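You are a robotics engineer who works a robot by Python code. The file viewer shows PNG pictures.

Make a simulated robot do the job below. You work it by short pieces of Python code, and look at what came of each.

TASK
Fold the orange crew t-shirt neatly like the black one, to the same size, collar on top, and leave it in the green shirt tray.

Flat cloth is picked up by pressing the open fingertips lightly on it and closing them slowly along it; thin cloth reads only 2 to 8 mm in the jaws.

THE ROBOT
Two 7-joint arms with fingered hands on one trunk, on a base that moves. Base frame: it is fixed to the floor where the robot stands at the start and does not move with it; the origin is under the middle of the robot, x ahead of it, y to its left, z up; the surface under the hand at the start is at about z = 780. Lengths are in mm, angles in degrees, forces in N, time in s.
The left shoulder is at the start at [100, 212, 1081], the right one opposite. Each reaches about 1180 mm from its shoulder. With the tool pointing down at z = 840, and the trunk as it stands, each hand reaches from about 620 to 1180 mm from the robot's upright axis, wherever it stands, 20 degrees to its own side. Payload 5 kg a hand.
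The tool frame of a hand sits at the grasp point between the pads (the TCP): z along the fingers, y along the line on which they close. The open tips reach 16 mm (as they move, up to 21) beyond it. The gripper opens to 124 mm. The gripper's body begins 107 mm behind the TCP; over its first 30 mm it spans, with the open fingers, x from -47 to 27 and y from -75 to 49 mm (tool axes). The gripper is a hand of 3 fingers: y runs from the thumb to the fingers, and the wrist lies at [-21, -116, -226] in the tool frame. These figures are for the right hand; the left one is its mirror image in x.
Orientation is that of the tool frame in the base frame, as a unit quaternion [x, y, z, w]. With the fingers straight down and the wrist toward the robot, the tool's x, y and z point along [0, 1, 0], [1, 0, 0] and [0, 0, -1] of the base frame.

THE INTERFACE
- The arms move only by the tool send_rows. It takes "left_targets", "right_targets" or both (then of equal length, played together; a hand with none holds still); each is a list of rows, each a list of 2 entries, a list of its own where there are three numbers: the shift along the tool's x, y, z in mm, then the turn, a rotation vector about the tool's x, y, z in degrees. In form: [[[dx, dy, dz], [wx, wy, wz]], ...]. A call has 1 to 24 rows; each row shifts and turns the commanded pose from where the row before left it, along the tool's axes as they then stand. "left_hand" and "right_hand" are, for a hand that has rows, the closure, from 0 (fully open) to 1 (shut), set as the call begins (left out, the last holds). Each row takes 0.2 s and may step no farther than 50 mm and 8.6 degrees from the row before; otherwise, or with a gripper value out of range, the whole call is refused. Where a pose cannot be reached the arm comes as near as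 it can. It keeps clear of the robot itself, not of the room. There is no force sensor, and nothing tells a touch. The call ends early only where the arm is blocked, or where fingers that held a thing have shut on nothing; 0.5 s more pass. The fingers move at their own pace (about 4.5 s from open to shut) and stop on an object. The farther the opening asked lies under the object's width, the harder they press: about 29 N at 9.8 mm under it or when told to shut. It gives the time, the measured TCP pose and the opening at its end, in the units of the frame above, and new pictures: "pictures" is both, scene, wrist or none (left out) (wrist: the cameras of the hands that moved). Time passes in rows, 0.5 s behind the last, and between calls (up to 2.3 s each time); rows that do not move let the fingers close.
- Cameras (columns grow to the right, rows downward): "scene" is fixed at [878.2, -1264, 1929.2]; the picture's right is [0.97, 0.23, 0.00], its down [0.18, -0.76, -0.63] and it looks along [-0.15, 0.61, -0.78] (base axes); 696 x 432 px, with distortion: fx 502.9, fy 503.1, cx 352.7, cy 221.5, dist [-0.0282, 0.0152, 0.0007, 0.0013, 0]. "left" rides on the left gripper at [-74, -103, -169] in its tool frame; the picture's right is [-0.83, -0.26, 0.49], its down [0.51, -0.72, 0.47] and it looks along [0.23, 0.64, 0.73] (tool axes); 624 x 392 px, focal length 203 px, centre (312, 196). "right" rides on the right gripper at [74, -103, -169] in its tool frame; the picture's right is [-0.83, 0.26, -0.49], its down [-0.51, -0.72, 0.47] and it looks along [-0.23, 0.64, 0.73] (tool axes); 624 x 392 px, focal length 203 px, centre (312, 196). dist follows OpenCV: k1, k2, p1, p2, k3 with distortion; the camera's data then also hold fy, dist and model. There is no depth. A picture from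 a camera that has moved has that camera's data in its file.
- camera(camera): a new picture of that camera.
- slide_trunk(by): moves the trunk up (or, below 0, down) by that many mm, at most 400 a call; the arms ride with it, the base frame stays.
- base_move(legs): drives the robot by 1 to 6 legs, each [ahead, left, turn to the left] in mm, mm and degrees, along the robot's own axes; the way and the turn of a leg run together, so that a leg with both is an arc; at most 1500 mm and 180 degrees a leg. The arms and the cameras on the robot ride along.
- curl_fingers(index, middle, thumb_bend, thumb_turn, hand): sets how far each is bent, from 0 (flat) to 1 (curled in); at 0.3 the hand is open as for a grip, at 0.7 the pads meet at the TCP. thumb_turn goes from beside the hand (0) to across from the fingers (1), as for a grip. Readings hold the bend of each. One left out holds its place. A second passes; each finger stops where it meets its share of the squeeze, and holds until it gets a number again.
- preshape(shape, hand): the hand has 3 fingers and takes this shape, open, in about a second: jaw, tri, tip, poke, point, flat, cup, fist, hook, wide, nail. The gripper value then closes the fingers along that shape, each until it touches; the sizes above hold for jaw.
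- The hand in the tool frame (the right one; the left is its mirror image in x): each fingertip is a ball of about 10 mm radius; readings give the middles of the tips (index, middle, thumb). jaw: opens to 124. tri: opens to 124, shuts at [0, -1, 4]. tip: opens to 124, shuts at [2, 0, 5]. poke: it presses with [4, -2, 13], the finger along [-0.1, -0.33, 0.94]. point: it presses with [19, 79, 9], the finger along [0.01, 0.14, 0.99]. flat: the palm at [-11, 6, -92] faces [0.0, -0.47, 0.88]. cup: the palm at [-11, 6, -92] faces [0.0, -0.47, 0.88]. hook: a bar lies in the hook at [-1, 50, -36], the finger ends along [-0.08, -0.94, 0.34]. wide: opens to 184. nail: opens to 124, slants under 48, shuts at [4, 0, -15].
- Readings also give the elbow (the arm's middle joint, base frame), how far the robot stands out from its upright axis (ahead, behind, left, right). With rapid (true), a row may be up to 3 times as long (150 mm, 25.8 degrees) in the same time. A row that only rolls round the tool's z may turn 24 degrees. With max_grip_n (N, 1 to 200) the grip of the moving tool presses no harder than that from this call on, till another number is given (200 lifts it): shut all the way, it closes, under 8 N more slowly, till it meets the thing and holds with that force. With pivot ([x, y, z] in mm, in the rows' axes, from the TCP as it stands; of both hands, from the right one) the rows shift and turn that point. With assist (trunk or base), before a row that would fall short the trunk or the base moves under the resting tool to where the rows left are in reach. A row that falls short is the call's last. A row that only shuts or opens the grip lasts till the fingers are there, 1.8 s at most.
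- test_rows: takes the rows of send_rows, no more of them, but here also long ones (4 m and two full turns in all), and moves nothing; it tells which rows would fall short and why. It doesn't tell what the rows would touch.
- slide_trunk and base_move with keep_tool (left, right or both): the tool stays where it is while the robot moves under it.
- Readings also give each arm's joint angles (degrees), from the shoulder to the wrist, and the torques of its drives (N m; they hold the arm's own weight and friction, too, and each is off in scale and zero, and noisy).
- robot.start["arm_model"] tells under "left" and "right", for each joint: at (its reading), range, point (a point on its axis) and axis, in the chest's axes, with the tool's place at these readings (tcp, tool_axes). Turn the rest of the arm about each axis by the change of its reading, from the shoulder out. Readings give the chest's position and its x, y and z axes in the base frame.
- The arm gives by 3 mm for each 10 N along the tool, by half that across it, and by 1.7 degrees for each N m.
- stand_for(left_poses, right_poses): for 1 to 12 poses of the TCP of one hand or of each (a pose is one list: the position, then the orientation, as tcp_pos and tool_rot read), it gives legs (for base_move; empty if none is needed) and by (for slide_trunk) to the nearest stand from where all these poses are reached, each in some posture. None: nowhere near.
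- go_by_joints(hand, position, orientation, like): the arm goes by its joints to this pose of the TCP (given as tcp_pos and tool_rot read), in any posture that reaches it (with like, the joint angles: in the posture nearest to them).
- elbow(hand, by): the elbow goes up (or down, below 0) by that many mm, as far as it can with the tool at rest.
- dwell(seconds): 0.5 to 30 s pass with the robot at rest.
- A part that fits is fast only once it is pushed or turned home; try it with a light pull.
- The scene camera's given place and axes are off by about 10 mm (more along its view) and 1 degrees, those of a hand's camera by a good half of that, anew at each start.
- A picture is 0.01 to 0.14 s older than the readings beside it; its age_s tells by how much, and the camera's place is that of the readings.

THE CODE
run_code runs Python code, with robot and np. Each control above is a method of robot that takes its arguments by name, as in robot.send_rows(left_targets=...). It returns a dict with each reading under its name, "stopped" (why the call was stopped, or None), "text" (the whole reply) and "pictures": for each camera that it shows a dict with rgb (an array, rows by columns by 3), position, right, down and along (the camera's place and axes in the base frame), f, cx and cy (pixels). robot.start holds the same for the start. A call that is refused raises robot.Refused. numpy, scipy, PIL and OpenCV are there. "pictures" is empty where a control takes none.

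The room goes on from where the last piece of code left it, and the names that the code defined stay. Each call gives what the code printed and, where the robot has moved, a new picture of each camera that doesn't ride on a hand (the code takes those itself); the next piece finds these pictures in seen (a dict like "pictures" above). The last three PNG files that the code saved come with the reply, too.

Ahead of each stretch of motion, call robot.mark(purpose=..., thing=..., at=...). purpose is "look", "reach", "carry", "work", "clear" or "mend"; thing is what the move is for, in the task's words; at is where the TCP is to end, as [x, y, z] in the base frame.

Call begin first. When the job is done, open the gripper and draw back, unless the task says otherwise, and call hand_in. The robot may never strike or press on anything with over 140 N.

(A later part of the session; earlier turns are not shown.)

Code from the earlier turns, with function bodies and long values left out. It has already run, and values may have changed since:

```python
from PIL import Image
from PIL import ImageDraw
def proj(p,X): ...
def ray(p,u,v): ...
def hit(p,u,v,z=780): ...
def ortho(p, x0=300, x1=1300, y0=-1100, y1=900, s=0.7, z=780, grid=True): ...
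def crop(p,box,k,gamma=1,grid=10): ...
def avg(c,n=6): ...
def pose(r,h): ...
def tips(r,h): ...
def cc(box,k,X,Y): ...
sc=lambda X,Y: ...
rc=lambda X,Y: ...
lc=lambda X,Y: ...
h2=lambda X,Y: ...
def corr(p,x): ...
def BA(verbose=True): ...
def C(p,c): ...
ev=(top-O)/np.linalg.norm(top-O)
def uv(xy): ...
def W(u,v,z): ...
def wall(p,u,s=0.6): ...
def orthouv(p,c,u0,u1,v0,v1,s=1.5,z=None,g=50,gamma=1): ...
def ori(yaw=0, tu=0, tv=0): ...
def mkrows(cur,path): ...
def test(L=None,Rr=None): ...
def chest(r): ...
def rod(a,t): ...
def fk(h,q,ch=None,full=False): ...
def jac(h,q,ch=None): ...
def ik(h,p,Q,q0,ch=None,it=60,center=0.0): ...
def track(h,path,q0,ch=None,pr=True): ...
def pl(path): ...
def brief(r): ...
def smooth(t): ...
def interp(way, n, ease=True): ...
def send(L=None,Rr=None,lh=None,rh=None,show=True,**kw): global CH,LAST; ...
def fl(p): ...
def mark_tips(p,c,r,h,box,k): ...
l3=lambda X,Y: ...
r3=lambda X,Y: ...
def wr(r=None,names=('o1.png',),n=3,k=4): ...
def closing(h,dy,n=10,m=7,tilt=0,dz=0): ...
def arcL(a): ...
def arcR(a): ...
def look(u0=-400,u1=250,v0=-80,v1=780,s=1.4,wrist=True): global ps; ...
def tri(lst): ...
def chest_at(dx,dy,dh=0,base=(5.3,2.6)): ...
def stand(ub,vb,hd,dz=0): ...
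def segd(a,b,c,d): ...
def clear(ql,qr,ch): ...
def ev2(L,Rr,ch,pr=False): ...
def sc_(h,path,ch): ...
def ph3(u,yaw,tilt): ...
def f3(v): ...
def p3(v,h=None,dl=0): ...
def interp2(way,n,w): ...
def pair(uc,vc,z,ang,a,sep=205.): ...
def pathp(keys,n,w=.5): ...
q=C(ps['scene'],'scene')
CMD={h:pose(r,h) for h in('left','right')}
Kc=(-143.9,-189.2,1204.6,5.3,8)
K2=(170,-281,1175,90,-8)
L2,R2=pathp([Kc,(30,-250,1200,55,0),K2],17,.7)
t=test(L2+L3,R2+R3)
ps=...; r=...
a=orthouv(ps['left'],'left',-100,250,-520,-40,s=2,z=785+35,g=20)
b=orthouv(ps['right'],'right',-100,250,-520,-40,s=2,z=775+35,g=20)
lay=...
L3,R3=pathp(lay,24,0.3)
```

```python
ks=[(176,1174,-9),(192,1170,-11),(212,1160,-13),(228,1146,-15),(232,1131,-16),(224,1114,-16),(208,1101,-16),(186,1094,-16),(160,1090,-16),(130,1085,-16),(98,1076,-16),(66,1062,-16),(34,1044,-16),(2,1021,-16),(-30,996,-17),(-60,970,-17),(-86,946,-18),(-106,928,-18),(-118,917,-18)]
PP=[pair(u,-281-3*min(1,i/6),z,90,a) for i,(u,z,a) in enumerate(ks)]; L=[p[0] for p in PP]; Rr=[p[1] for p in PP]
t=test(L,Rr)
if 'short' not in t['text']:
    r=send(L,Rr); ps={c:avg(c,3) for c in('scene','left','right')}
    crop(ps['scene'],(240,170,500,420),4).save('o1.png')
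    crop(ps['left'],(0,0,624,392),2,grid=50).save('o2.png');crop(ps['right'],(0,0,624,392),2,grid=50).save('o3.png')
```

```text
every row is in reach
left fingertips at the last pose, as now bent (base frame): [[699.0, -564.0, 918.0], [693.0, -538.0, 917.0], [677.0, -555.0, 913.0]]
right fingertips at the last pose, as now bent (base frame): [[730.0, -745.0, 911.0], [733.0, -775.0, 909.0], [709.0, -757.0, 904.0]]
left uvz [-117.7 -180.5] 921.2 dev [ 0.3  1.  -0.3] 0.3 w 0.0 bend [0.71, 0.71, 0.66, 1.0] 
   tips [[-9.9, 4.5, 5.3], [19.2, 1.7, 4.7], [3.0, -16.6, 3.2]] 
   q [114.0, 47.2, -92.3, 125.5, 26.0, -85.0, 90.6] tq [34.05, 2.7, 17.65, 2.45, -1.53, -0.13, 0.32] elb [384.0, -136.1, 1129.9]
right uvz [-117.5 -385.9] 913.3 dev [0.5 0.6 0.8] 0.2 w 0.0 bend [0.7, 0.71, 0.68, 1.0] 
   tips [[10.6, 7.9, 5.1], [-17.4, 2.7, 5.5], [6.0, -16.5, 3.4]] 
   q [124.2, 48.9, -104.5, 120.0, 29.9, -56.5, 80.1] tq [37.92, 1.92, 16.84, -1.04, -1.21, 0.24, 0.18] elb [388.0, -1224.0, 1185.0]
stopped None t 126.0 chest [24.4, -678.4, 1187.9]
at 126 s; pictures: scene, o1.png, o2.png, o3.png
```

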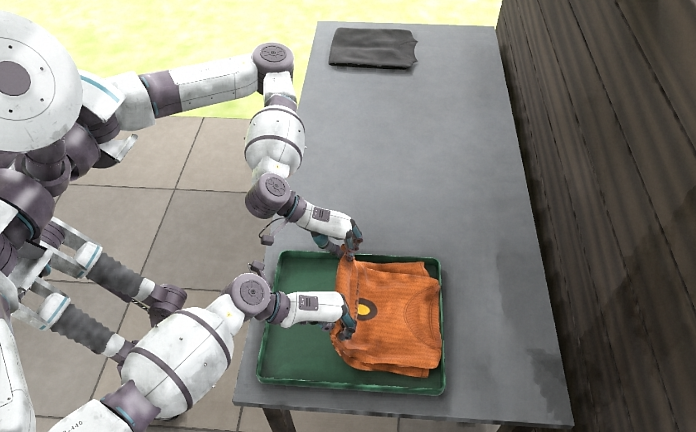

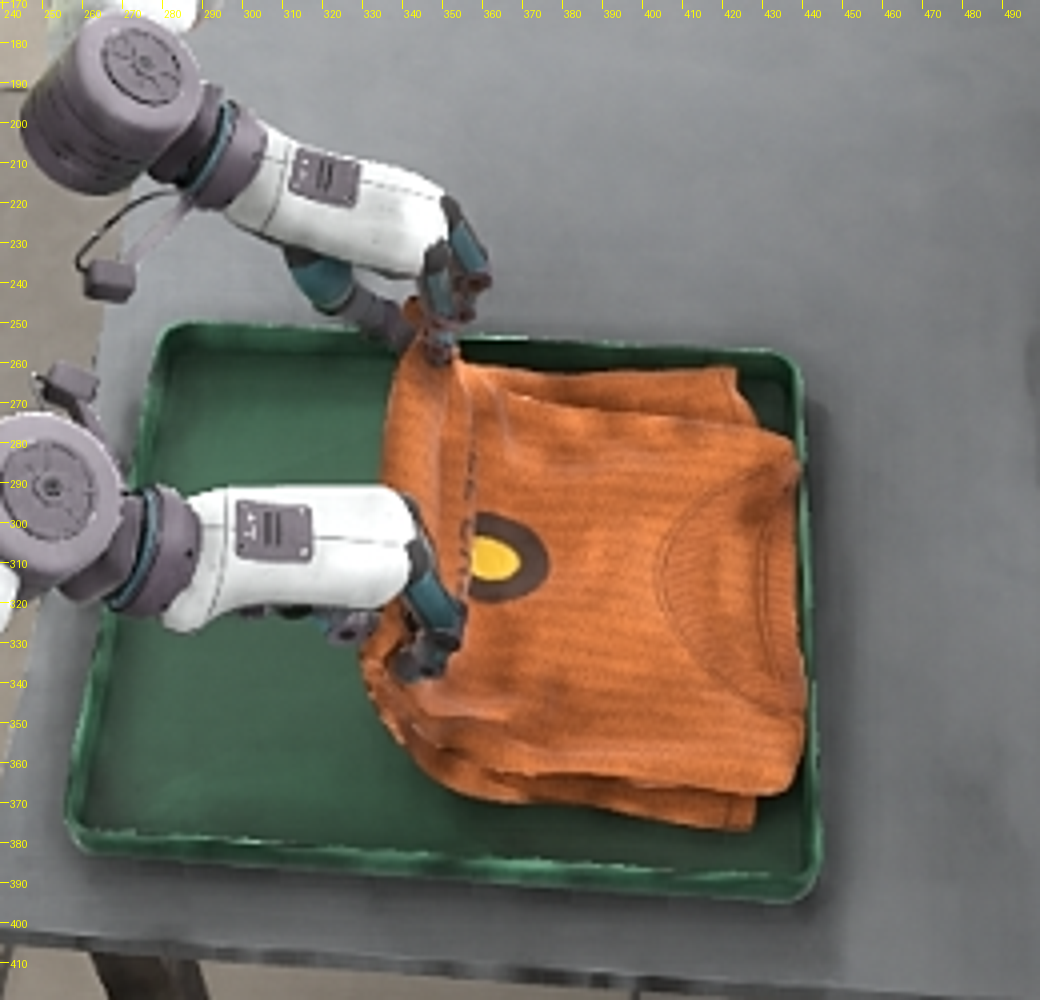

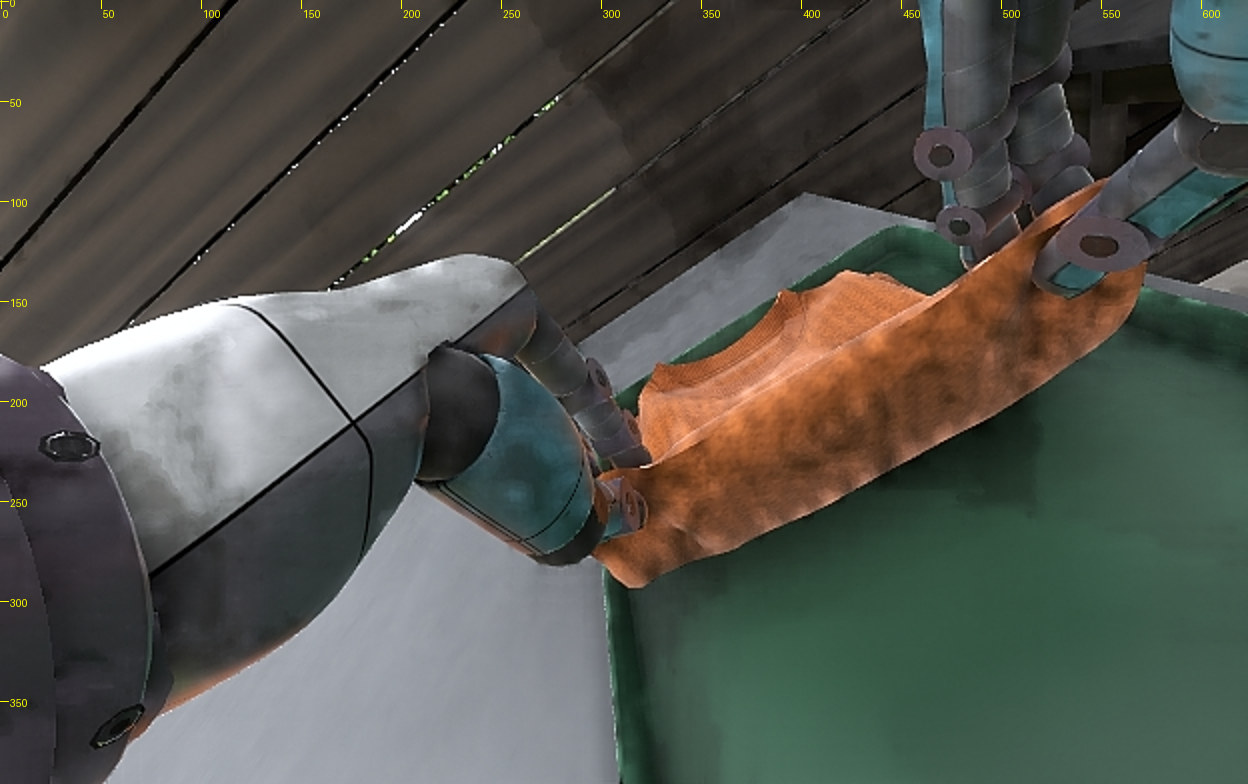

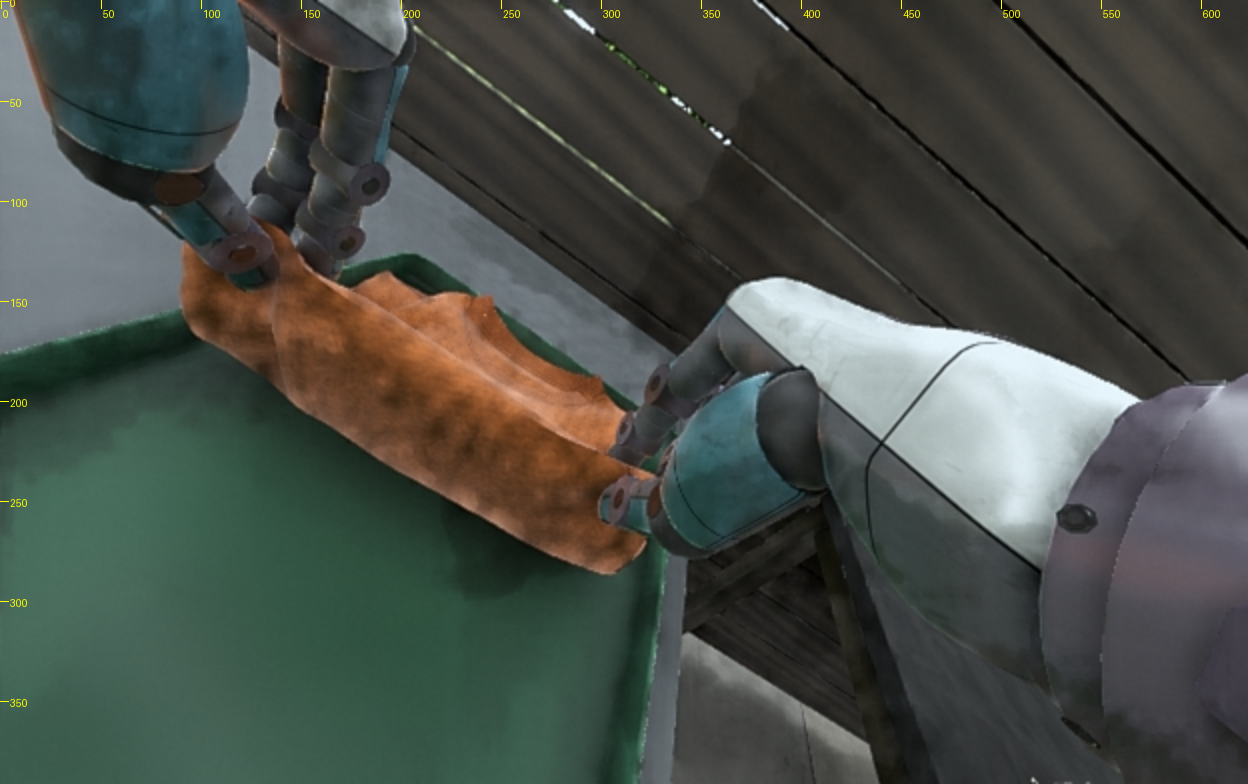

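```python
p=avg('scene',8)
orthouv(p,'scene',-340,160,-500,-60,s=2.4,z=792,g=20).save('o1.png')
crop(p,(330,240,460,400),7).save('o2.png')
```

```text
at 126 s; pictures: o1.png, o2.png
```

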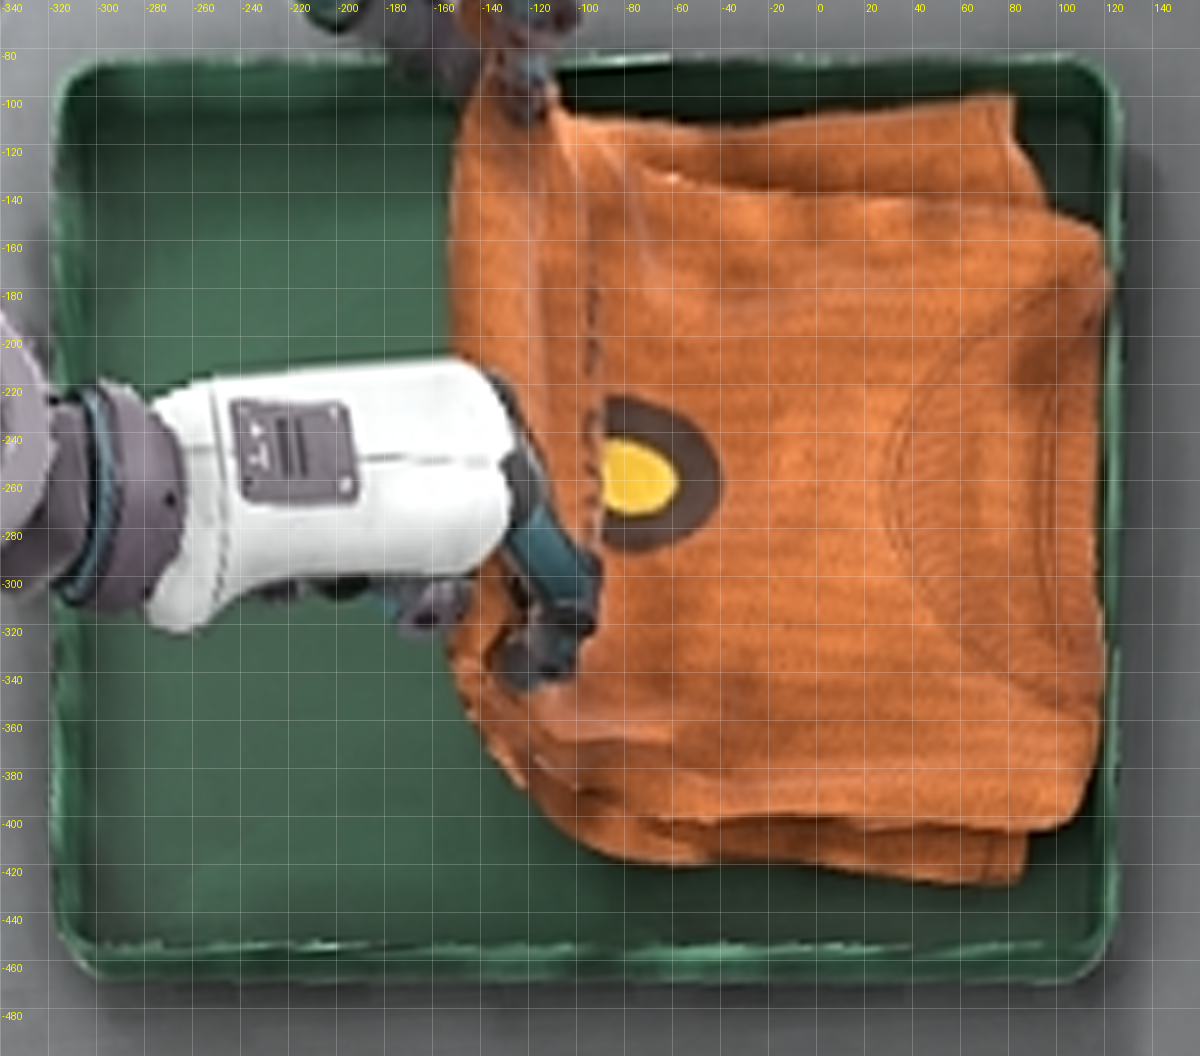

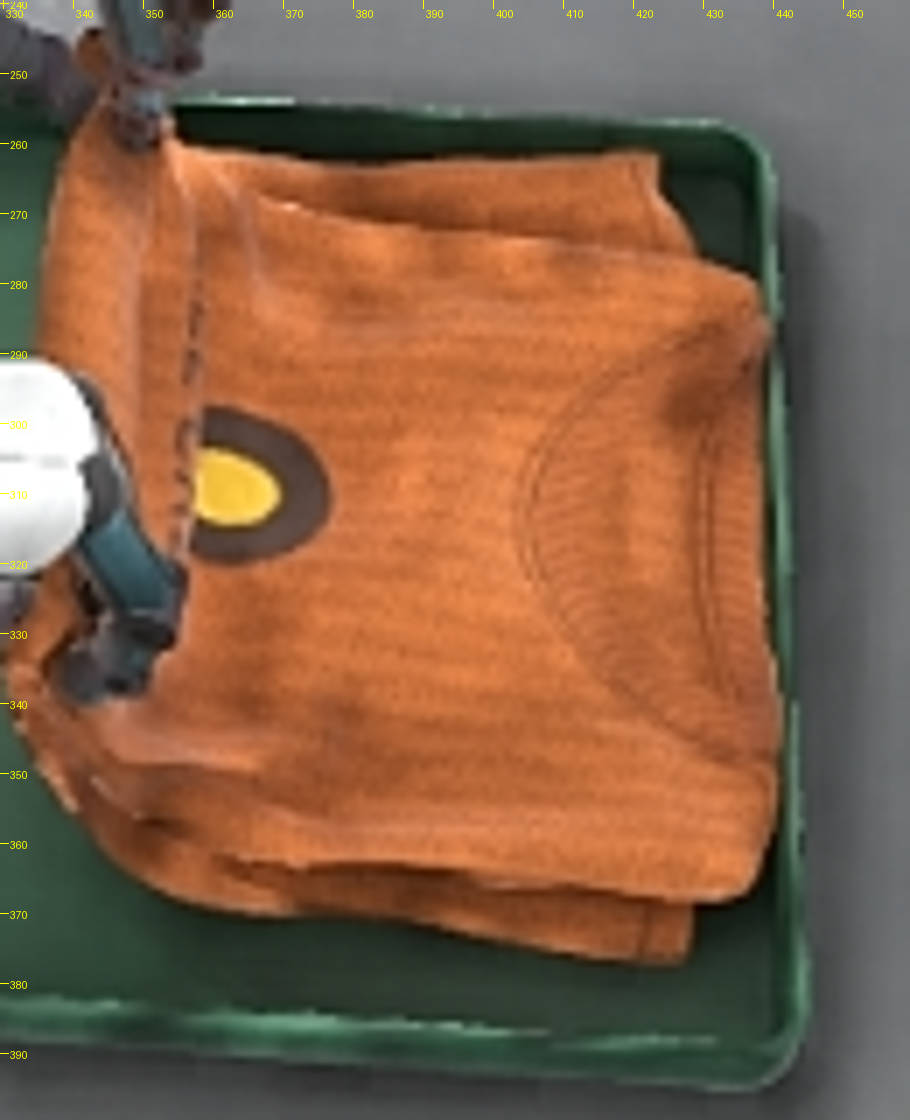

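```python
ks=[(-125,912,-18),(-140,901,-18),(-160,886,-19),(-182,869,-20),(-203,853,-21),(-221,840,-22),(-235,830,-23),(-244,824,-24),(-248,822,-24)]
PP=[pair(u,-284,z,90,a) for u,z,a in ks]; L=[p[0] for p in PP]; Rr=[p[1] for p in PP]
t=test(L,Rr)
def lookT(wrist=True,n=6):
    global ps
    ps={c:avg(c,n if c=='scene' else 3) for c in(('scene','left','right') if wrist else('scene',))}
    orthouv(ps['scene'],'scene',-340,160,-500,-60,s=2.4,z=795,g=20).save('o1.png')
    if wrist: crop(ps['left'],(0,0,624,392),2,grid=50).save('o2.png');crop(ps['right'],(0,0,624,392),2,grid=50).save('o3.png')
if 'short' not in t['text']:
    r=send(L,Rr); lookT()
```

```text
every row is in reach
left fingertips at the last pose, as now bent (base frame): [[571.0, -584.0, 823.0], [565.0, -557.0, 822.0], [549.0, -575.0, 816.0]]
right fingertips at the last pose, as now bent (base frame): [[602.0, -765.0, 816.0], [605.0, -795.0, 814.0], [582.0, -777.0, 808.0]]
left uvz [-248.  -180.9] 826.6 dev [0.  0.6 0.1] 0.2 w 0.0 bend [0.71, 0.71, 0.66, 1.0] 
   tips [[-9.9, 4.5, 5.3], [17.1, 1.6, 5.4], [3.0, -16.6, 3.2]] 
   q [102.6, 45.8, -102.5, 138.4, 2.1, -98.2, 102.4] tq [28.41, 4.54, 13.55, 7.57, -1.4, -0.61, 0.33] elb [373.2, -145.1, 1053.9]
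right uvz [-247.4 -385.4] 818.5 dev [0.6 1.1 1. ] 0.2 w 0.0 bend [0.7, 0.71, 0.68, 1.0] 
   tips [[10.7, 7.2, 5.6], [-18.1, 4.3, 6.3], [6.0, -16.5, 3.4]] 
   q [108.5, 56.5, -107.6, 135.0, -0.2, -64.5, 92.8] tq [29.62, 5.83, 13.71, 4.77, -1.27, 0.01, 0.24] elb [329.8, -1267.1, 1101.1]
stopped None t 128.4 chest [24.2, -678.5, 1187.7]
at 132 s; pictures: scene, o1.png, o2.png, o3.png
```

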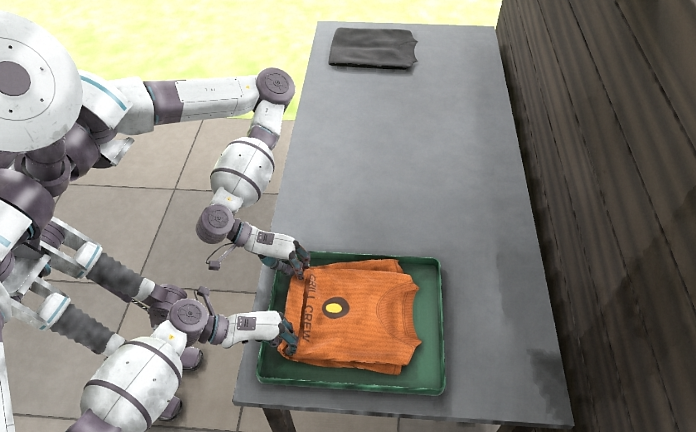

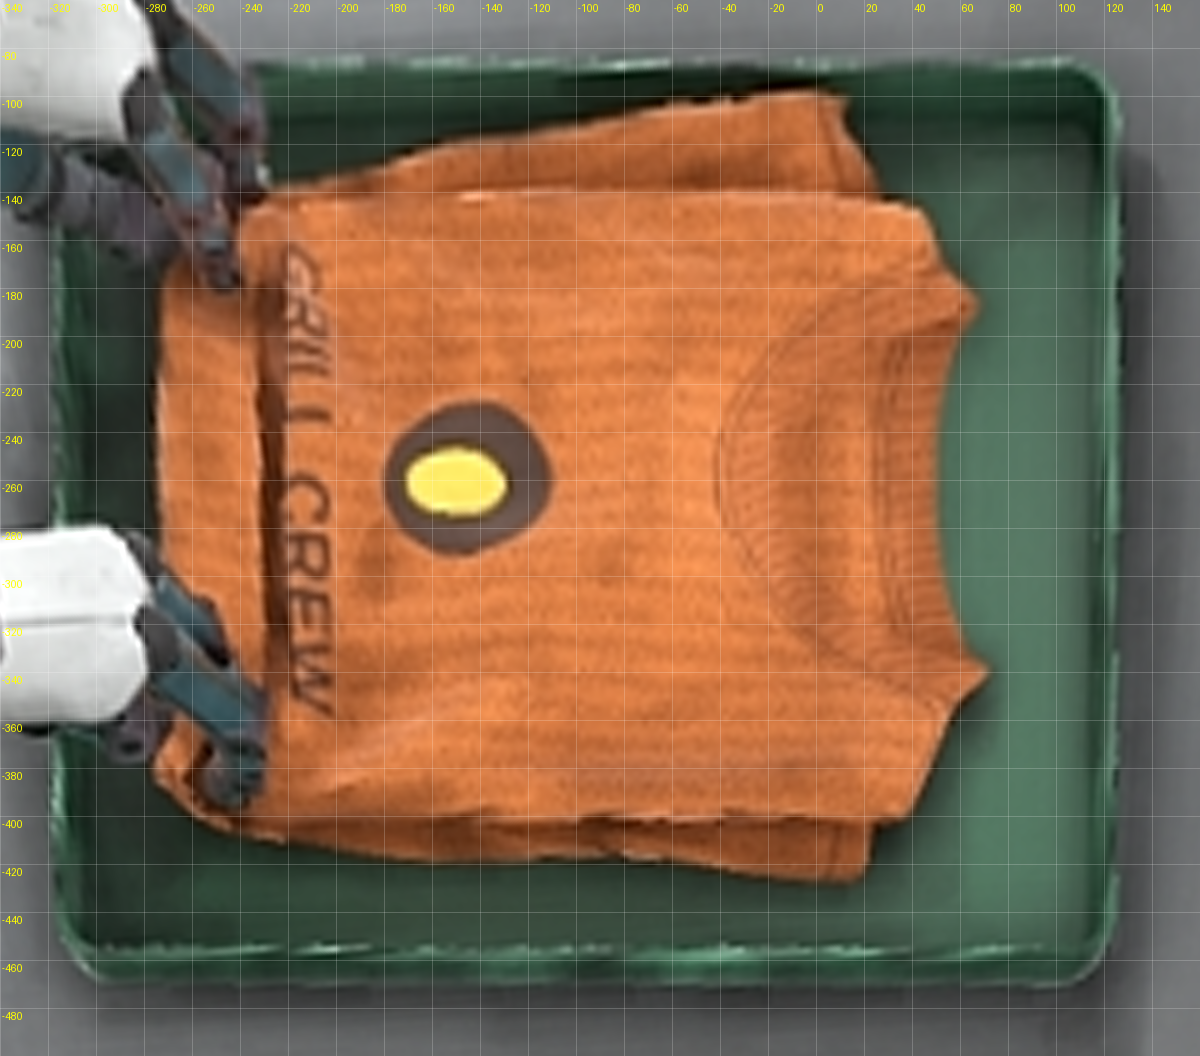

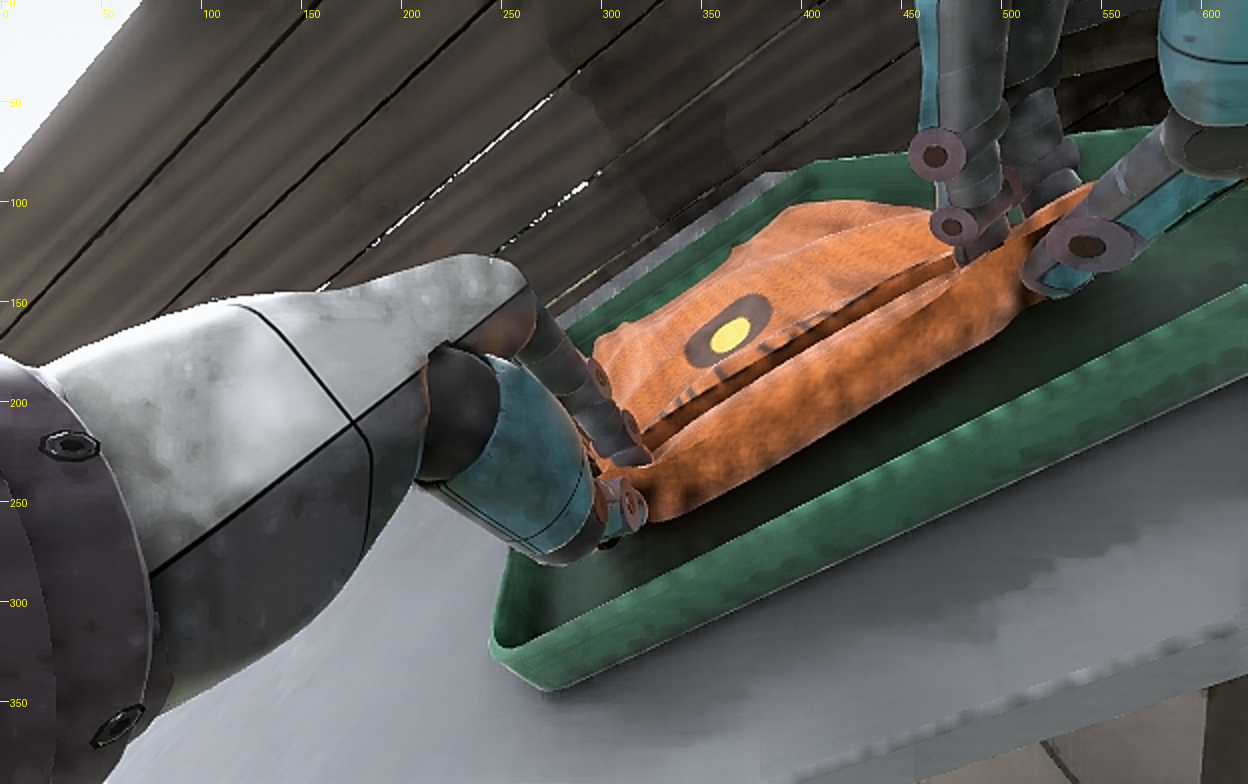

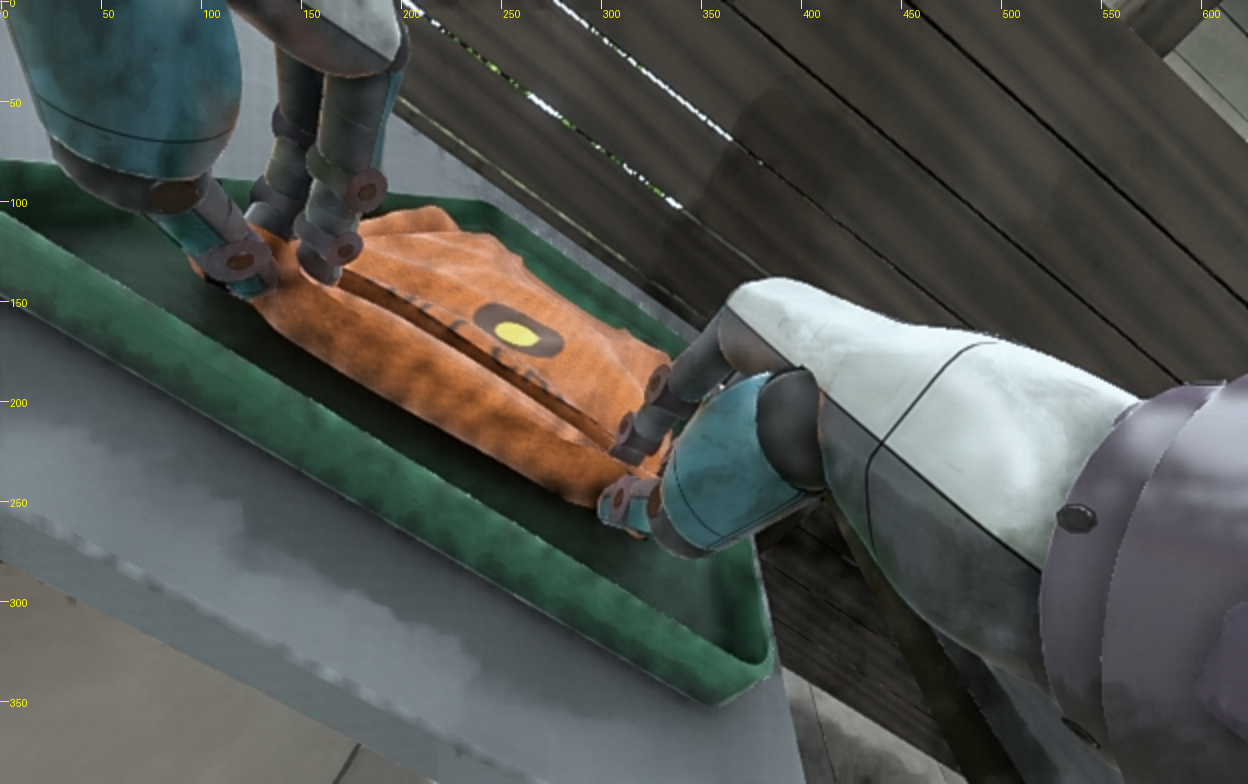

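```python
robot.mark(purpose='clear',thing='folded orange t-shirt in the green tray',at=fl(W(-215,-284,900)))
ks=[(-248,823,-23),(-248,825,-21),(-248,827,-19),(-248,830,-17),(-248,836,-15),(-247,848,-12),(-244,864,-9),(-237,881,-6),(-226,894,-3),(-215,900,0)]
PP=[pair(u,-284,z,90,a) for u,z,a in ks]; L=[p[0] for p in PP]; Rr=[p[1] for p in PP]
t=test(L,Rr)
if 'short' not in t['text']:
    r=send(L,Rr,.76,.76); lookT()
```

```text
every row is in reach
left fingertips at the last pose, as now bent (base frame): [[602.0, -579.0, 899.0], [596.0, -554.0, 899.0], [579.0, -570.0, 901.0]]
right fingertips at the last pose, as now bent (base frame): [[633.0, -761.0, 890.0], [637.0, -790.0, 890.0], [611.0, -773.0, 892.0]]
left uvz [-214.5 -180.7] 904.6 dev [0.5 0.8 0.1] 0.5 w 30.2 bend [0.6, 0.6, 0.6, 1.0] 
   tips [[-9.9, 24.4, 5.4], [16.4, 24.7, 5.0], [-0.1, -25.5, 4.0]] 
   q [113.0, 47.9, -87.3, 130.2, 46.6, -90.2, 89.3] tq [32.19, 3.51, 16.41, 2.69, -1.2, 0.07, 0.31] elb [379.9, -132.1, 1127.1]
right uvz [-214.5 -385.9] 895.8 dev [0.5 0.6 0.3] 0.2 w 32.2 bend [0.6, 0.6, 0.59, 1.0] 
   tips [[7.2, 25.4, 5.5], [-14.7, 24.9, 5.6], [0.4, -26.3, 3.5]] 
   q [128.0, 50.4, -105.3, 125.4, 52.1, -63.9, 71.7] tq [34.76, 0.97, 16.7, -0.41, -0.91, 0.46, 0.28] elb [377.0, -1233.2, 1205.9]
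stopped None t 134.2 chest [24.2, -678.5, 1187.6]
at 134 s; pictures: scene, o1.png, o2.png, o3.png
```

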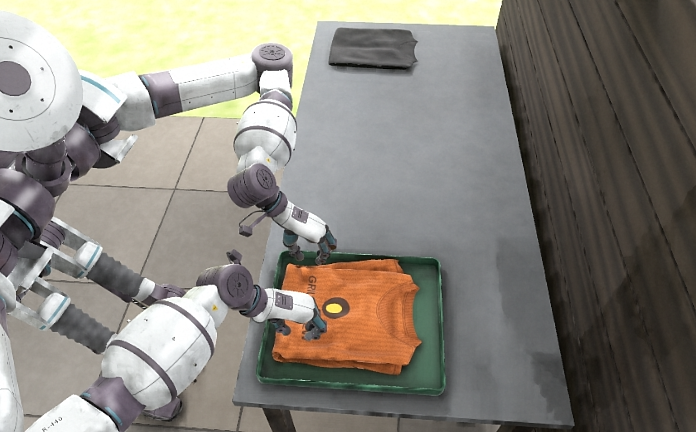

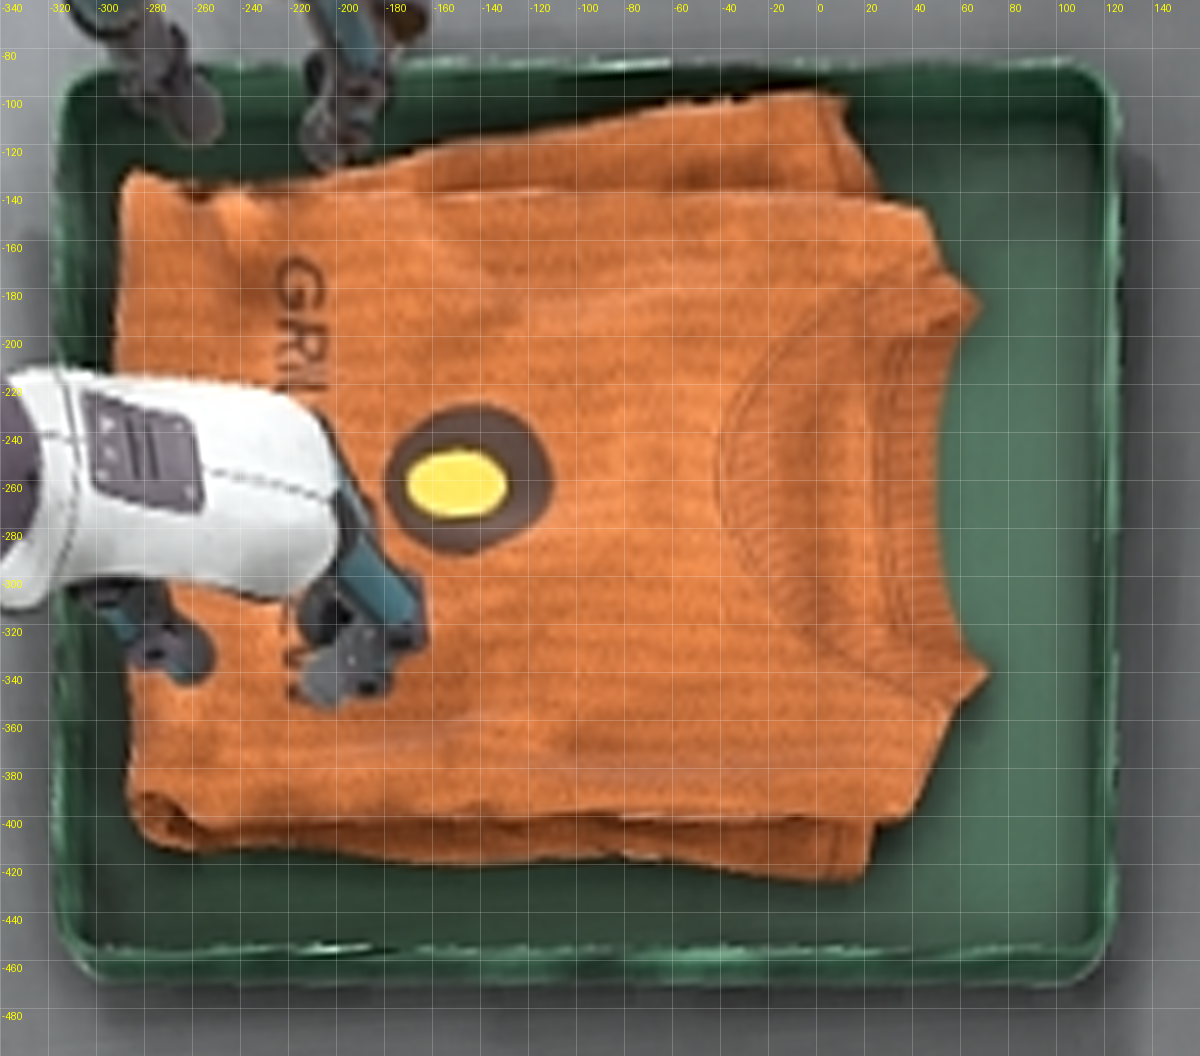

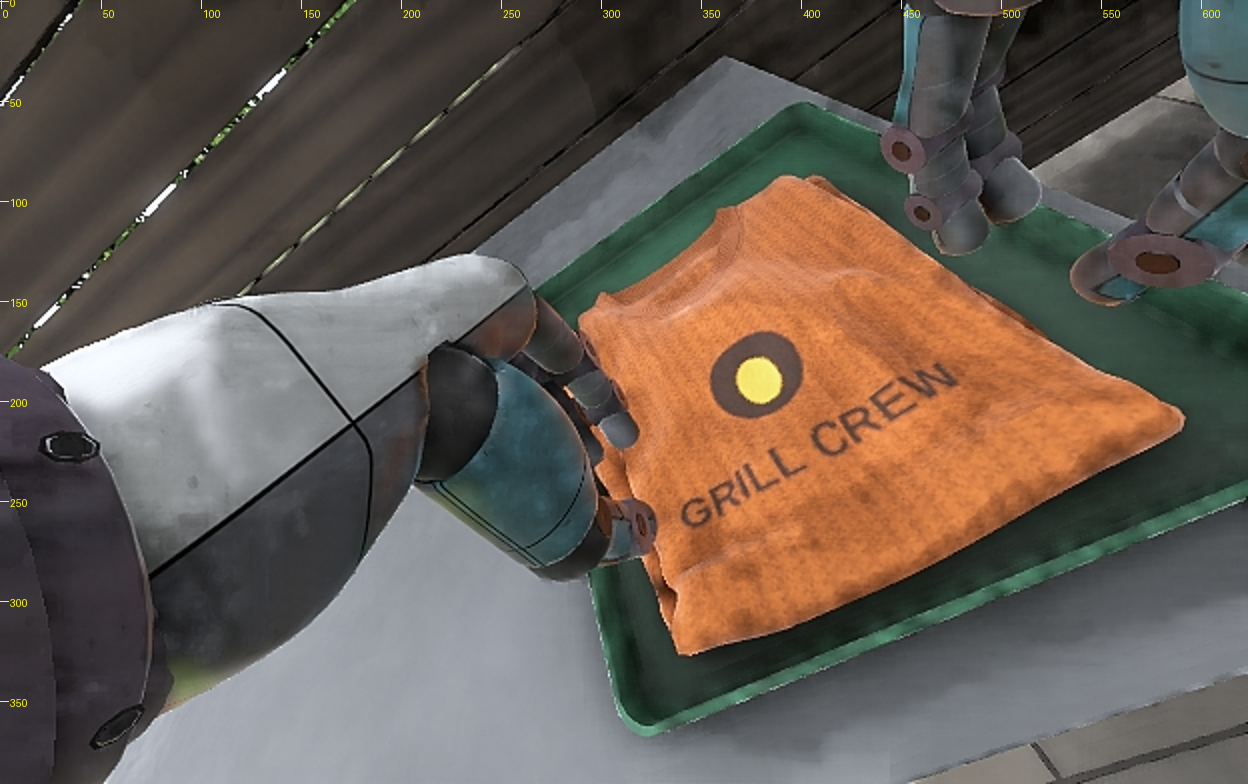

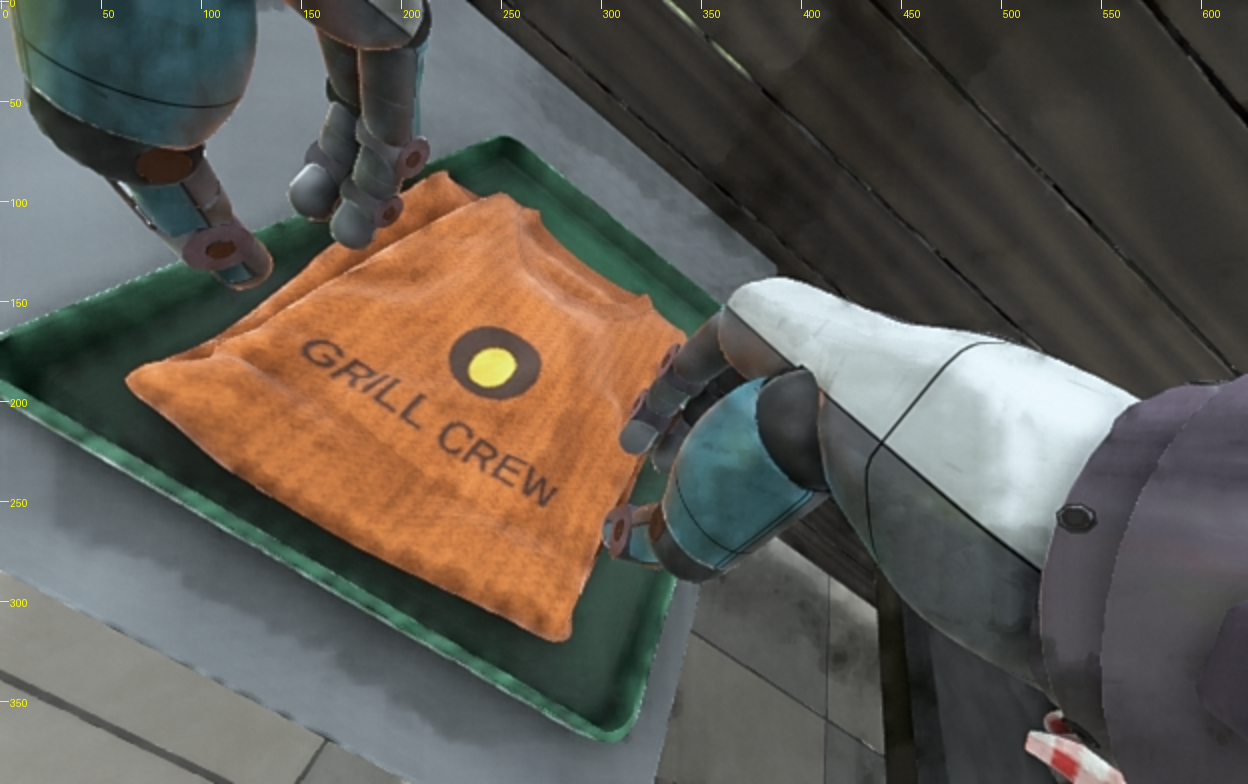

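```python
def spx(X,Y,z=795,u0=-340,v1=-60,s=2.4): return proj(C(ps['scene'],'scene'),W(u0+X/s,v1-Y/s,z))
def T3(name,sxy,*others):
    print(name,end=' '); lst=[(ps['scene'],'scene',*spx(*sxy))] if sxy else []
    return tri(lst+[(ps[c],c,x/2,y/2) for c,x,y in others])
T3('hem+',(846,97),('right',444,171))
T3('sh+',(922,208),('right',503,193),('left',581,316))
T3('col+',(981,306),('right',538,209),('left',602,292))
T3('col-',(990,675),('right',647,294),('left',720,208))
T3('sh-',(908,816),('left',783,176))
T3('hem-',(862,878),('left',820,177))
T3('fold+',(130,172),('right',126,378),('left',683,655))
T3('fold-',(132,815),('right',567,640),('left',1184,418))
T3('logo',(457,482),('right',492,367),('left',759,379))
a=orthouv(ps['left'],'left',-340,160,-500,-60,s=1.7,z=785+15,g=20);b=orthouv(ps['right'],'right',-340,160,-500,-60,s=1.7,z=775+15,g=20)
Image.fromarray(np.hstack([a,b])).save('o1.png')
```

```text
hem+ [  12. -108.] 22 [array([-0. ,  0.9]), array([-0.9, -1.3])]
sh+ [  43. -158.] 23 [array([-0.3,  1.7]), array([-0.2, -1.7]), array([-0.8,  0.5])]
col+ [  68. -190.] 15 [array([-0.2,  0.8]), array([ 0.1, -0.8]), array([-0.3,  0.4])]
col- [  71. -344.] 14 [array([-0.7,  1.1]), array([ 0.9, -0.9]), array([-1. ,  1.2])]
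sh- [  38. -404.] 26 [array([ 0.2, -0.3]), array([0.4, 0. ])]
hem- [  18. -427.] 17 [array([-0.3,  0.3]), array([-0.5, -0.1])]
fold+ [-283. -149.] 34 [array([-0.8,  1.2]), array([-4.3,  0.3]), array([-2.8, -3.3])]
fold- [-281. -410.] 38 [array([-0.5,  0.2]), array([-1.7,  0.7]), array([-1.7, -2.7])]
logo [-150. -273.] 31 [array([-0.7,  1.1]), array([-0.5, -1.2]), array([-1. , -0.3])]
at 134 s; pictures: o1.png
```

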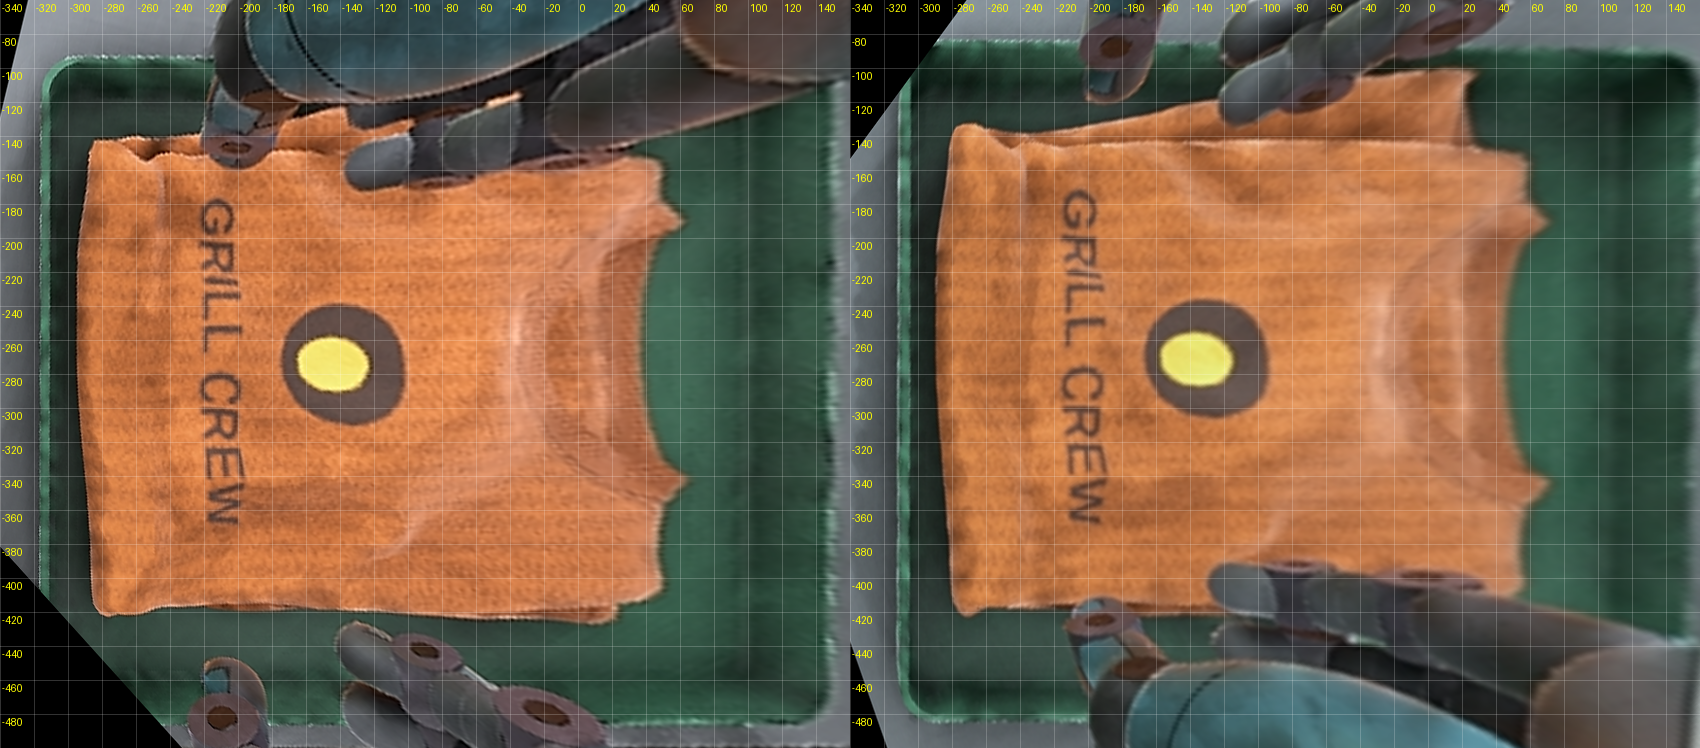

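```python
robot.mark(purpose='mend',thing='orange t-shirt: tuck the lower half in under the top half',at=fl(W(-60,-140,805)))
for h in('left','right'):
    r=robot.preshape(shape='tip',hand=h); LAST=r
brief(r)
ps={c:avg(c,3) for c in('left','right')}
crop(ps['left'],(0,0,624,392),2,grid=50).save('o2.png');crop(ps['right'],(0,0,624,392),2,grid=50).save('o3.png')
```

```text
left uvz [-214.5 -180.7] 904.7 dev [0.5 0.8 0.2] 0.4 w 115.7 bend [0.31, 0.93, 0.3, 0.97] 
   tips [[-0.9, 70.8, 3.4], [12.9, -4.6, -57.4], [0.6, -72.5, 2.7]] 
   q [113.0, 47.9, -87.3, 130.3, 46.4, -90.2, 89.3] tq [31.99, 3.06, 16.42, 2.48, -1.19, -0.01, 0.32] elb [379.9, -132.1, 1127.1]
right uvz [-214.6 -385.8] 895.7 dev [0.4 0.7 0.2] 0.2 w 111.5 bend [0.31, 0.91, 0.33, 0.97] 
   tips [[1.0, 70.7, 2.6], [-13.3, -4.9, -53.8], [0.0, -71.1, 3.7]] 
   q [128.0, 50.4, -105.3, 125.5, 51.9, -63.9, 71.9] tq [34.96, 0.7, 15.89, -0.83, -0.82, 0.58, 0.25] elb [376.9, -1233.9, 1205.1]
stopped None t 136.3 chest [24.2, -678.4, 1187.6]
at 140 s; pictures: scene, o2.png, o3.png
```

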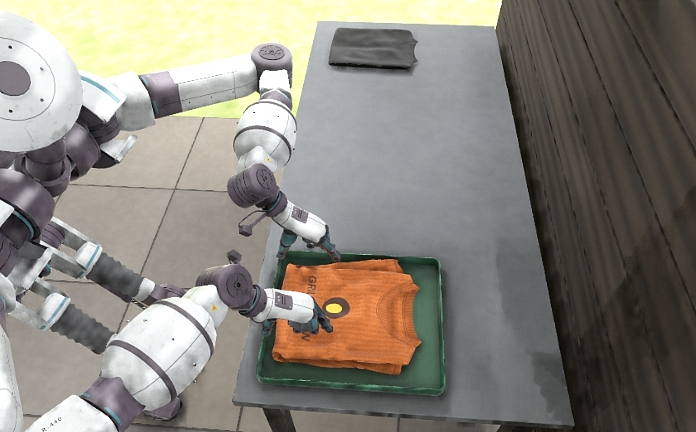

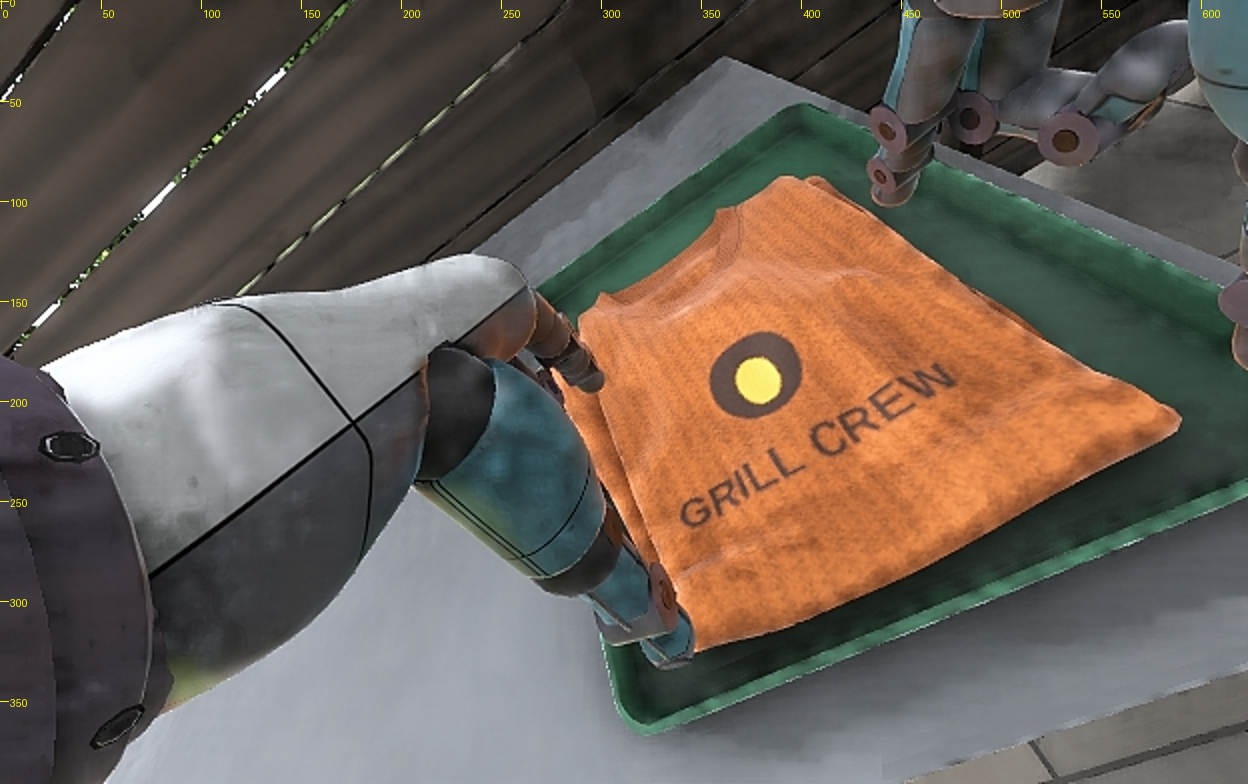

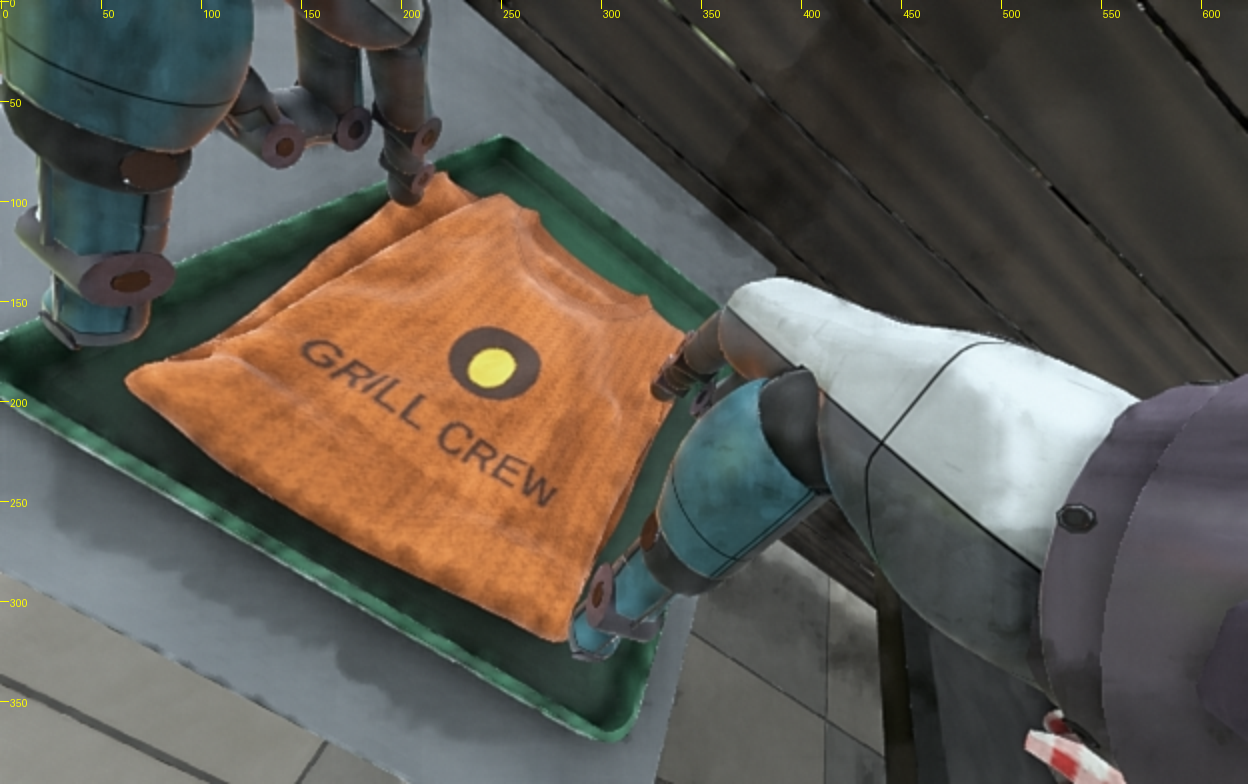

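```python
L=interp([CMD['left'],(W(-80,-128,870),ori(0,0,8)),(W(-60,-122,846),ori(0,0,10))],10)
Rr=interp([CMD['right'],(W(-80,-434,861),ori(0,0,-8)),(W(-57,-440,837),ori(0,0,-10))],10)
t=test(L,Rr)
if 'short' not in t['text']:
    r=send(L,Rr,.33,.2); lookT()
    for h in('left','right'): print(h,np.c_[uv(tips(r,h)),tips(r,h)[:,2]].round())
    def mk2(c,zc,box,k):
        im=crop(ps[c],box,k,grid=20); d=ImageDraw.Draw(im); q=C(ps[c],c)
        for t in tips(LAST,c)[[0,2]]:
            for X,col in((t,'cyan'),(np.array([t[0],t[1],zc+35]),'red'),(np.array([t[0],t[1],zc+8]),'lime')):
                x,y=(proj(q,X)-box[:2])*k; d.ellipse([x-3,y-3,x+3,y+3],outline=col)
        return im
    Image.fromarray(np.hstack([mk2('left',785,(230,150,430,392),4),mk2('right',775,(200,150,400,392),4)])).save('o4.png')
```

```text
every row is in reach
left fingertips at the last pose, as now bent (base frame): [[810.0, -478.0, 843.0], [736.0, -486.0, 904.0], [669.0, -499.0, 844.0]]
right fingertips at the last pose, as now bent (base frame): [[863.0, -792.0, 834.0], [789.0, -806.0, 896.0], [721.0, -813.0, 835.0]]
left uvz [ -58.8 -120.7] 845.7 dev [ 1.2  1.3 -0.3] 0.3 w 82.4 bend [0.43, 0.93, 0.43, 0.99] 
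   tips [[0.2, 50.8, 5.0], [12.9, -3.9, -56.1], [0.0, -52.4, 4.2]] 
   q [112.7, 45.1, -91.9, 107.7, 43.1, -81.8, 72.9] tq [37.13, 3.49, 18.55, 2.72, -1.2, 0.07, 0.37] elb [394.8, -149.0, 1121.1]
right uvz [ -56.  -439.5] 837.4 dev [1.  0.5 0.4] 0.2 w 99.5 bend [0.37, 0.93, 0.38, 0.98] 
   tips [[0.3, 59.6, 5.4], [-13.3, -3.4, -55.6], [0.2, -61.3, 4.7]] 
   q [124.5, 38.4, -108.1, 99.8, 50.1, -62.5, 64.9] tq [44.17, 1.95, 17.23, -1.61, -0.85, 0.28, 0.3] elb [442.0, -1156.9, 1187.1]
stopped None t 144.7 chest [24.1, -678.4, 1187.9]
left [[  -8. -120.  841.]
 [ -63. -118.  903.]
 [-111. -120.  841.]]
right [[   4. -440.  832.]
 [ -59. -443.  894.]
 [-117. -440.  833.]]
at 145 s; pictures: scene, o2.png, o3.png, o4.png
```

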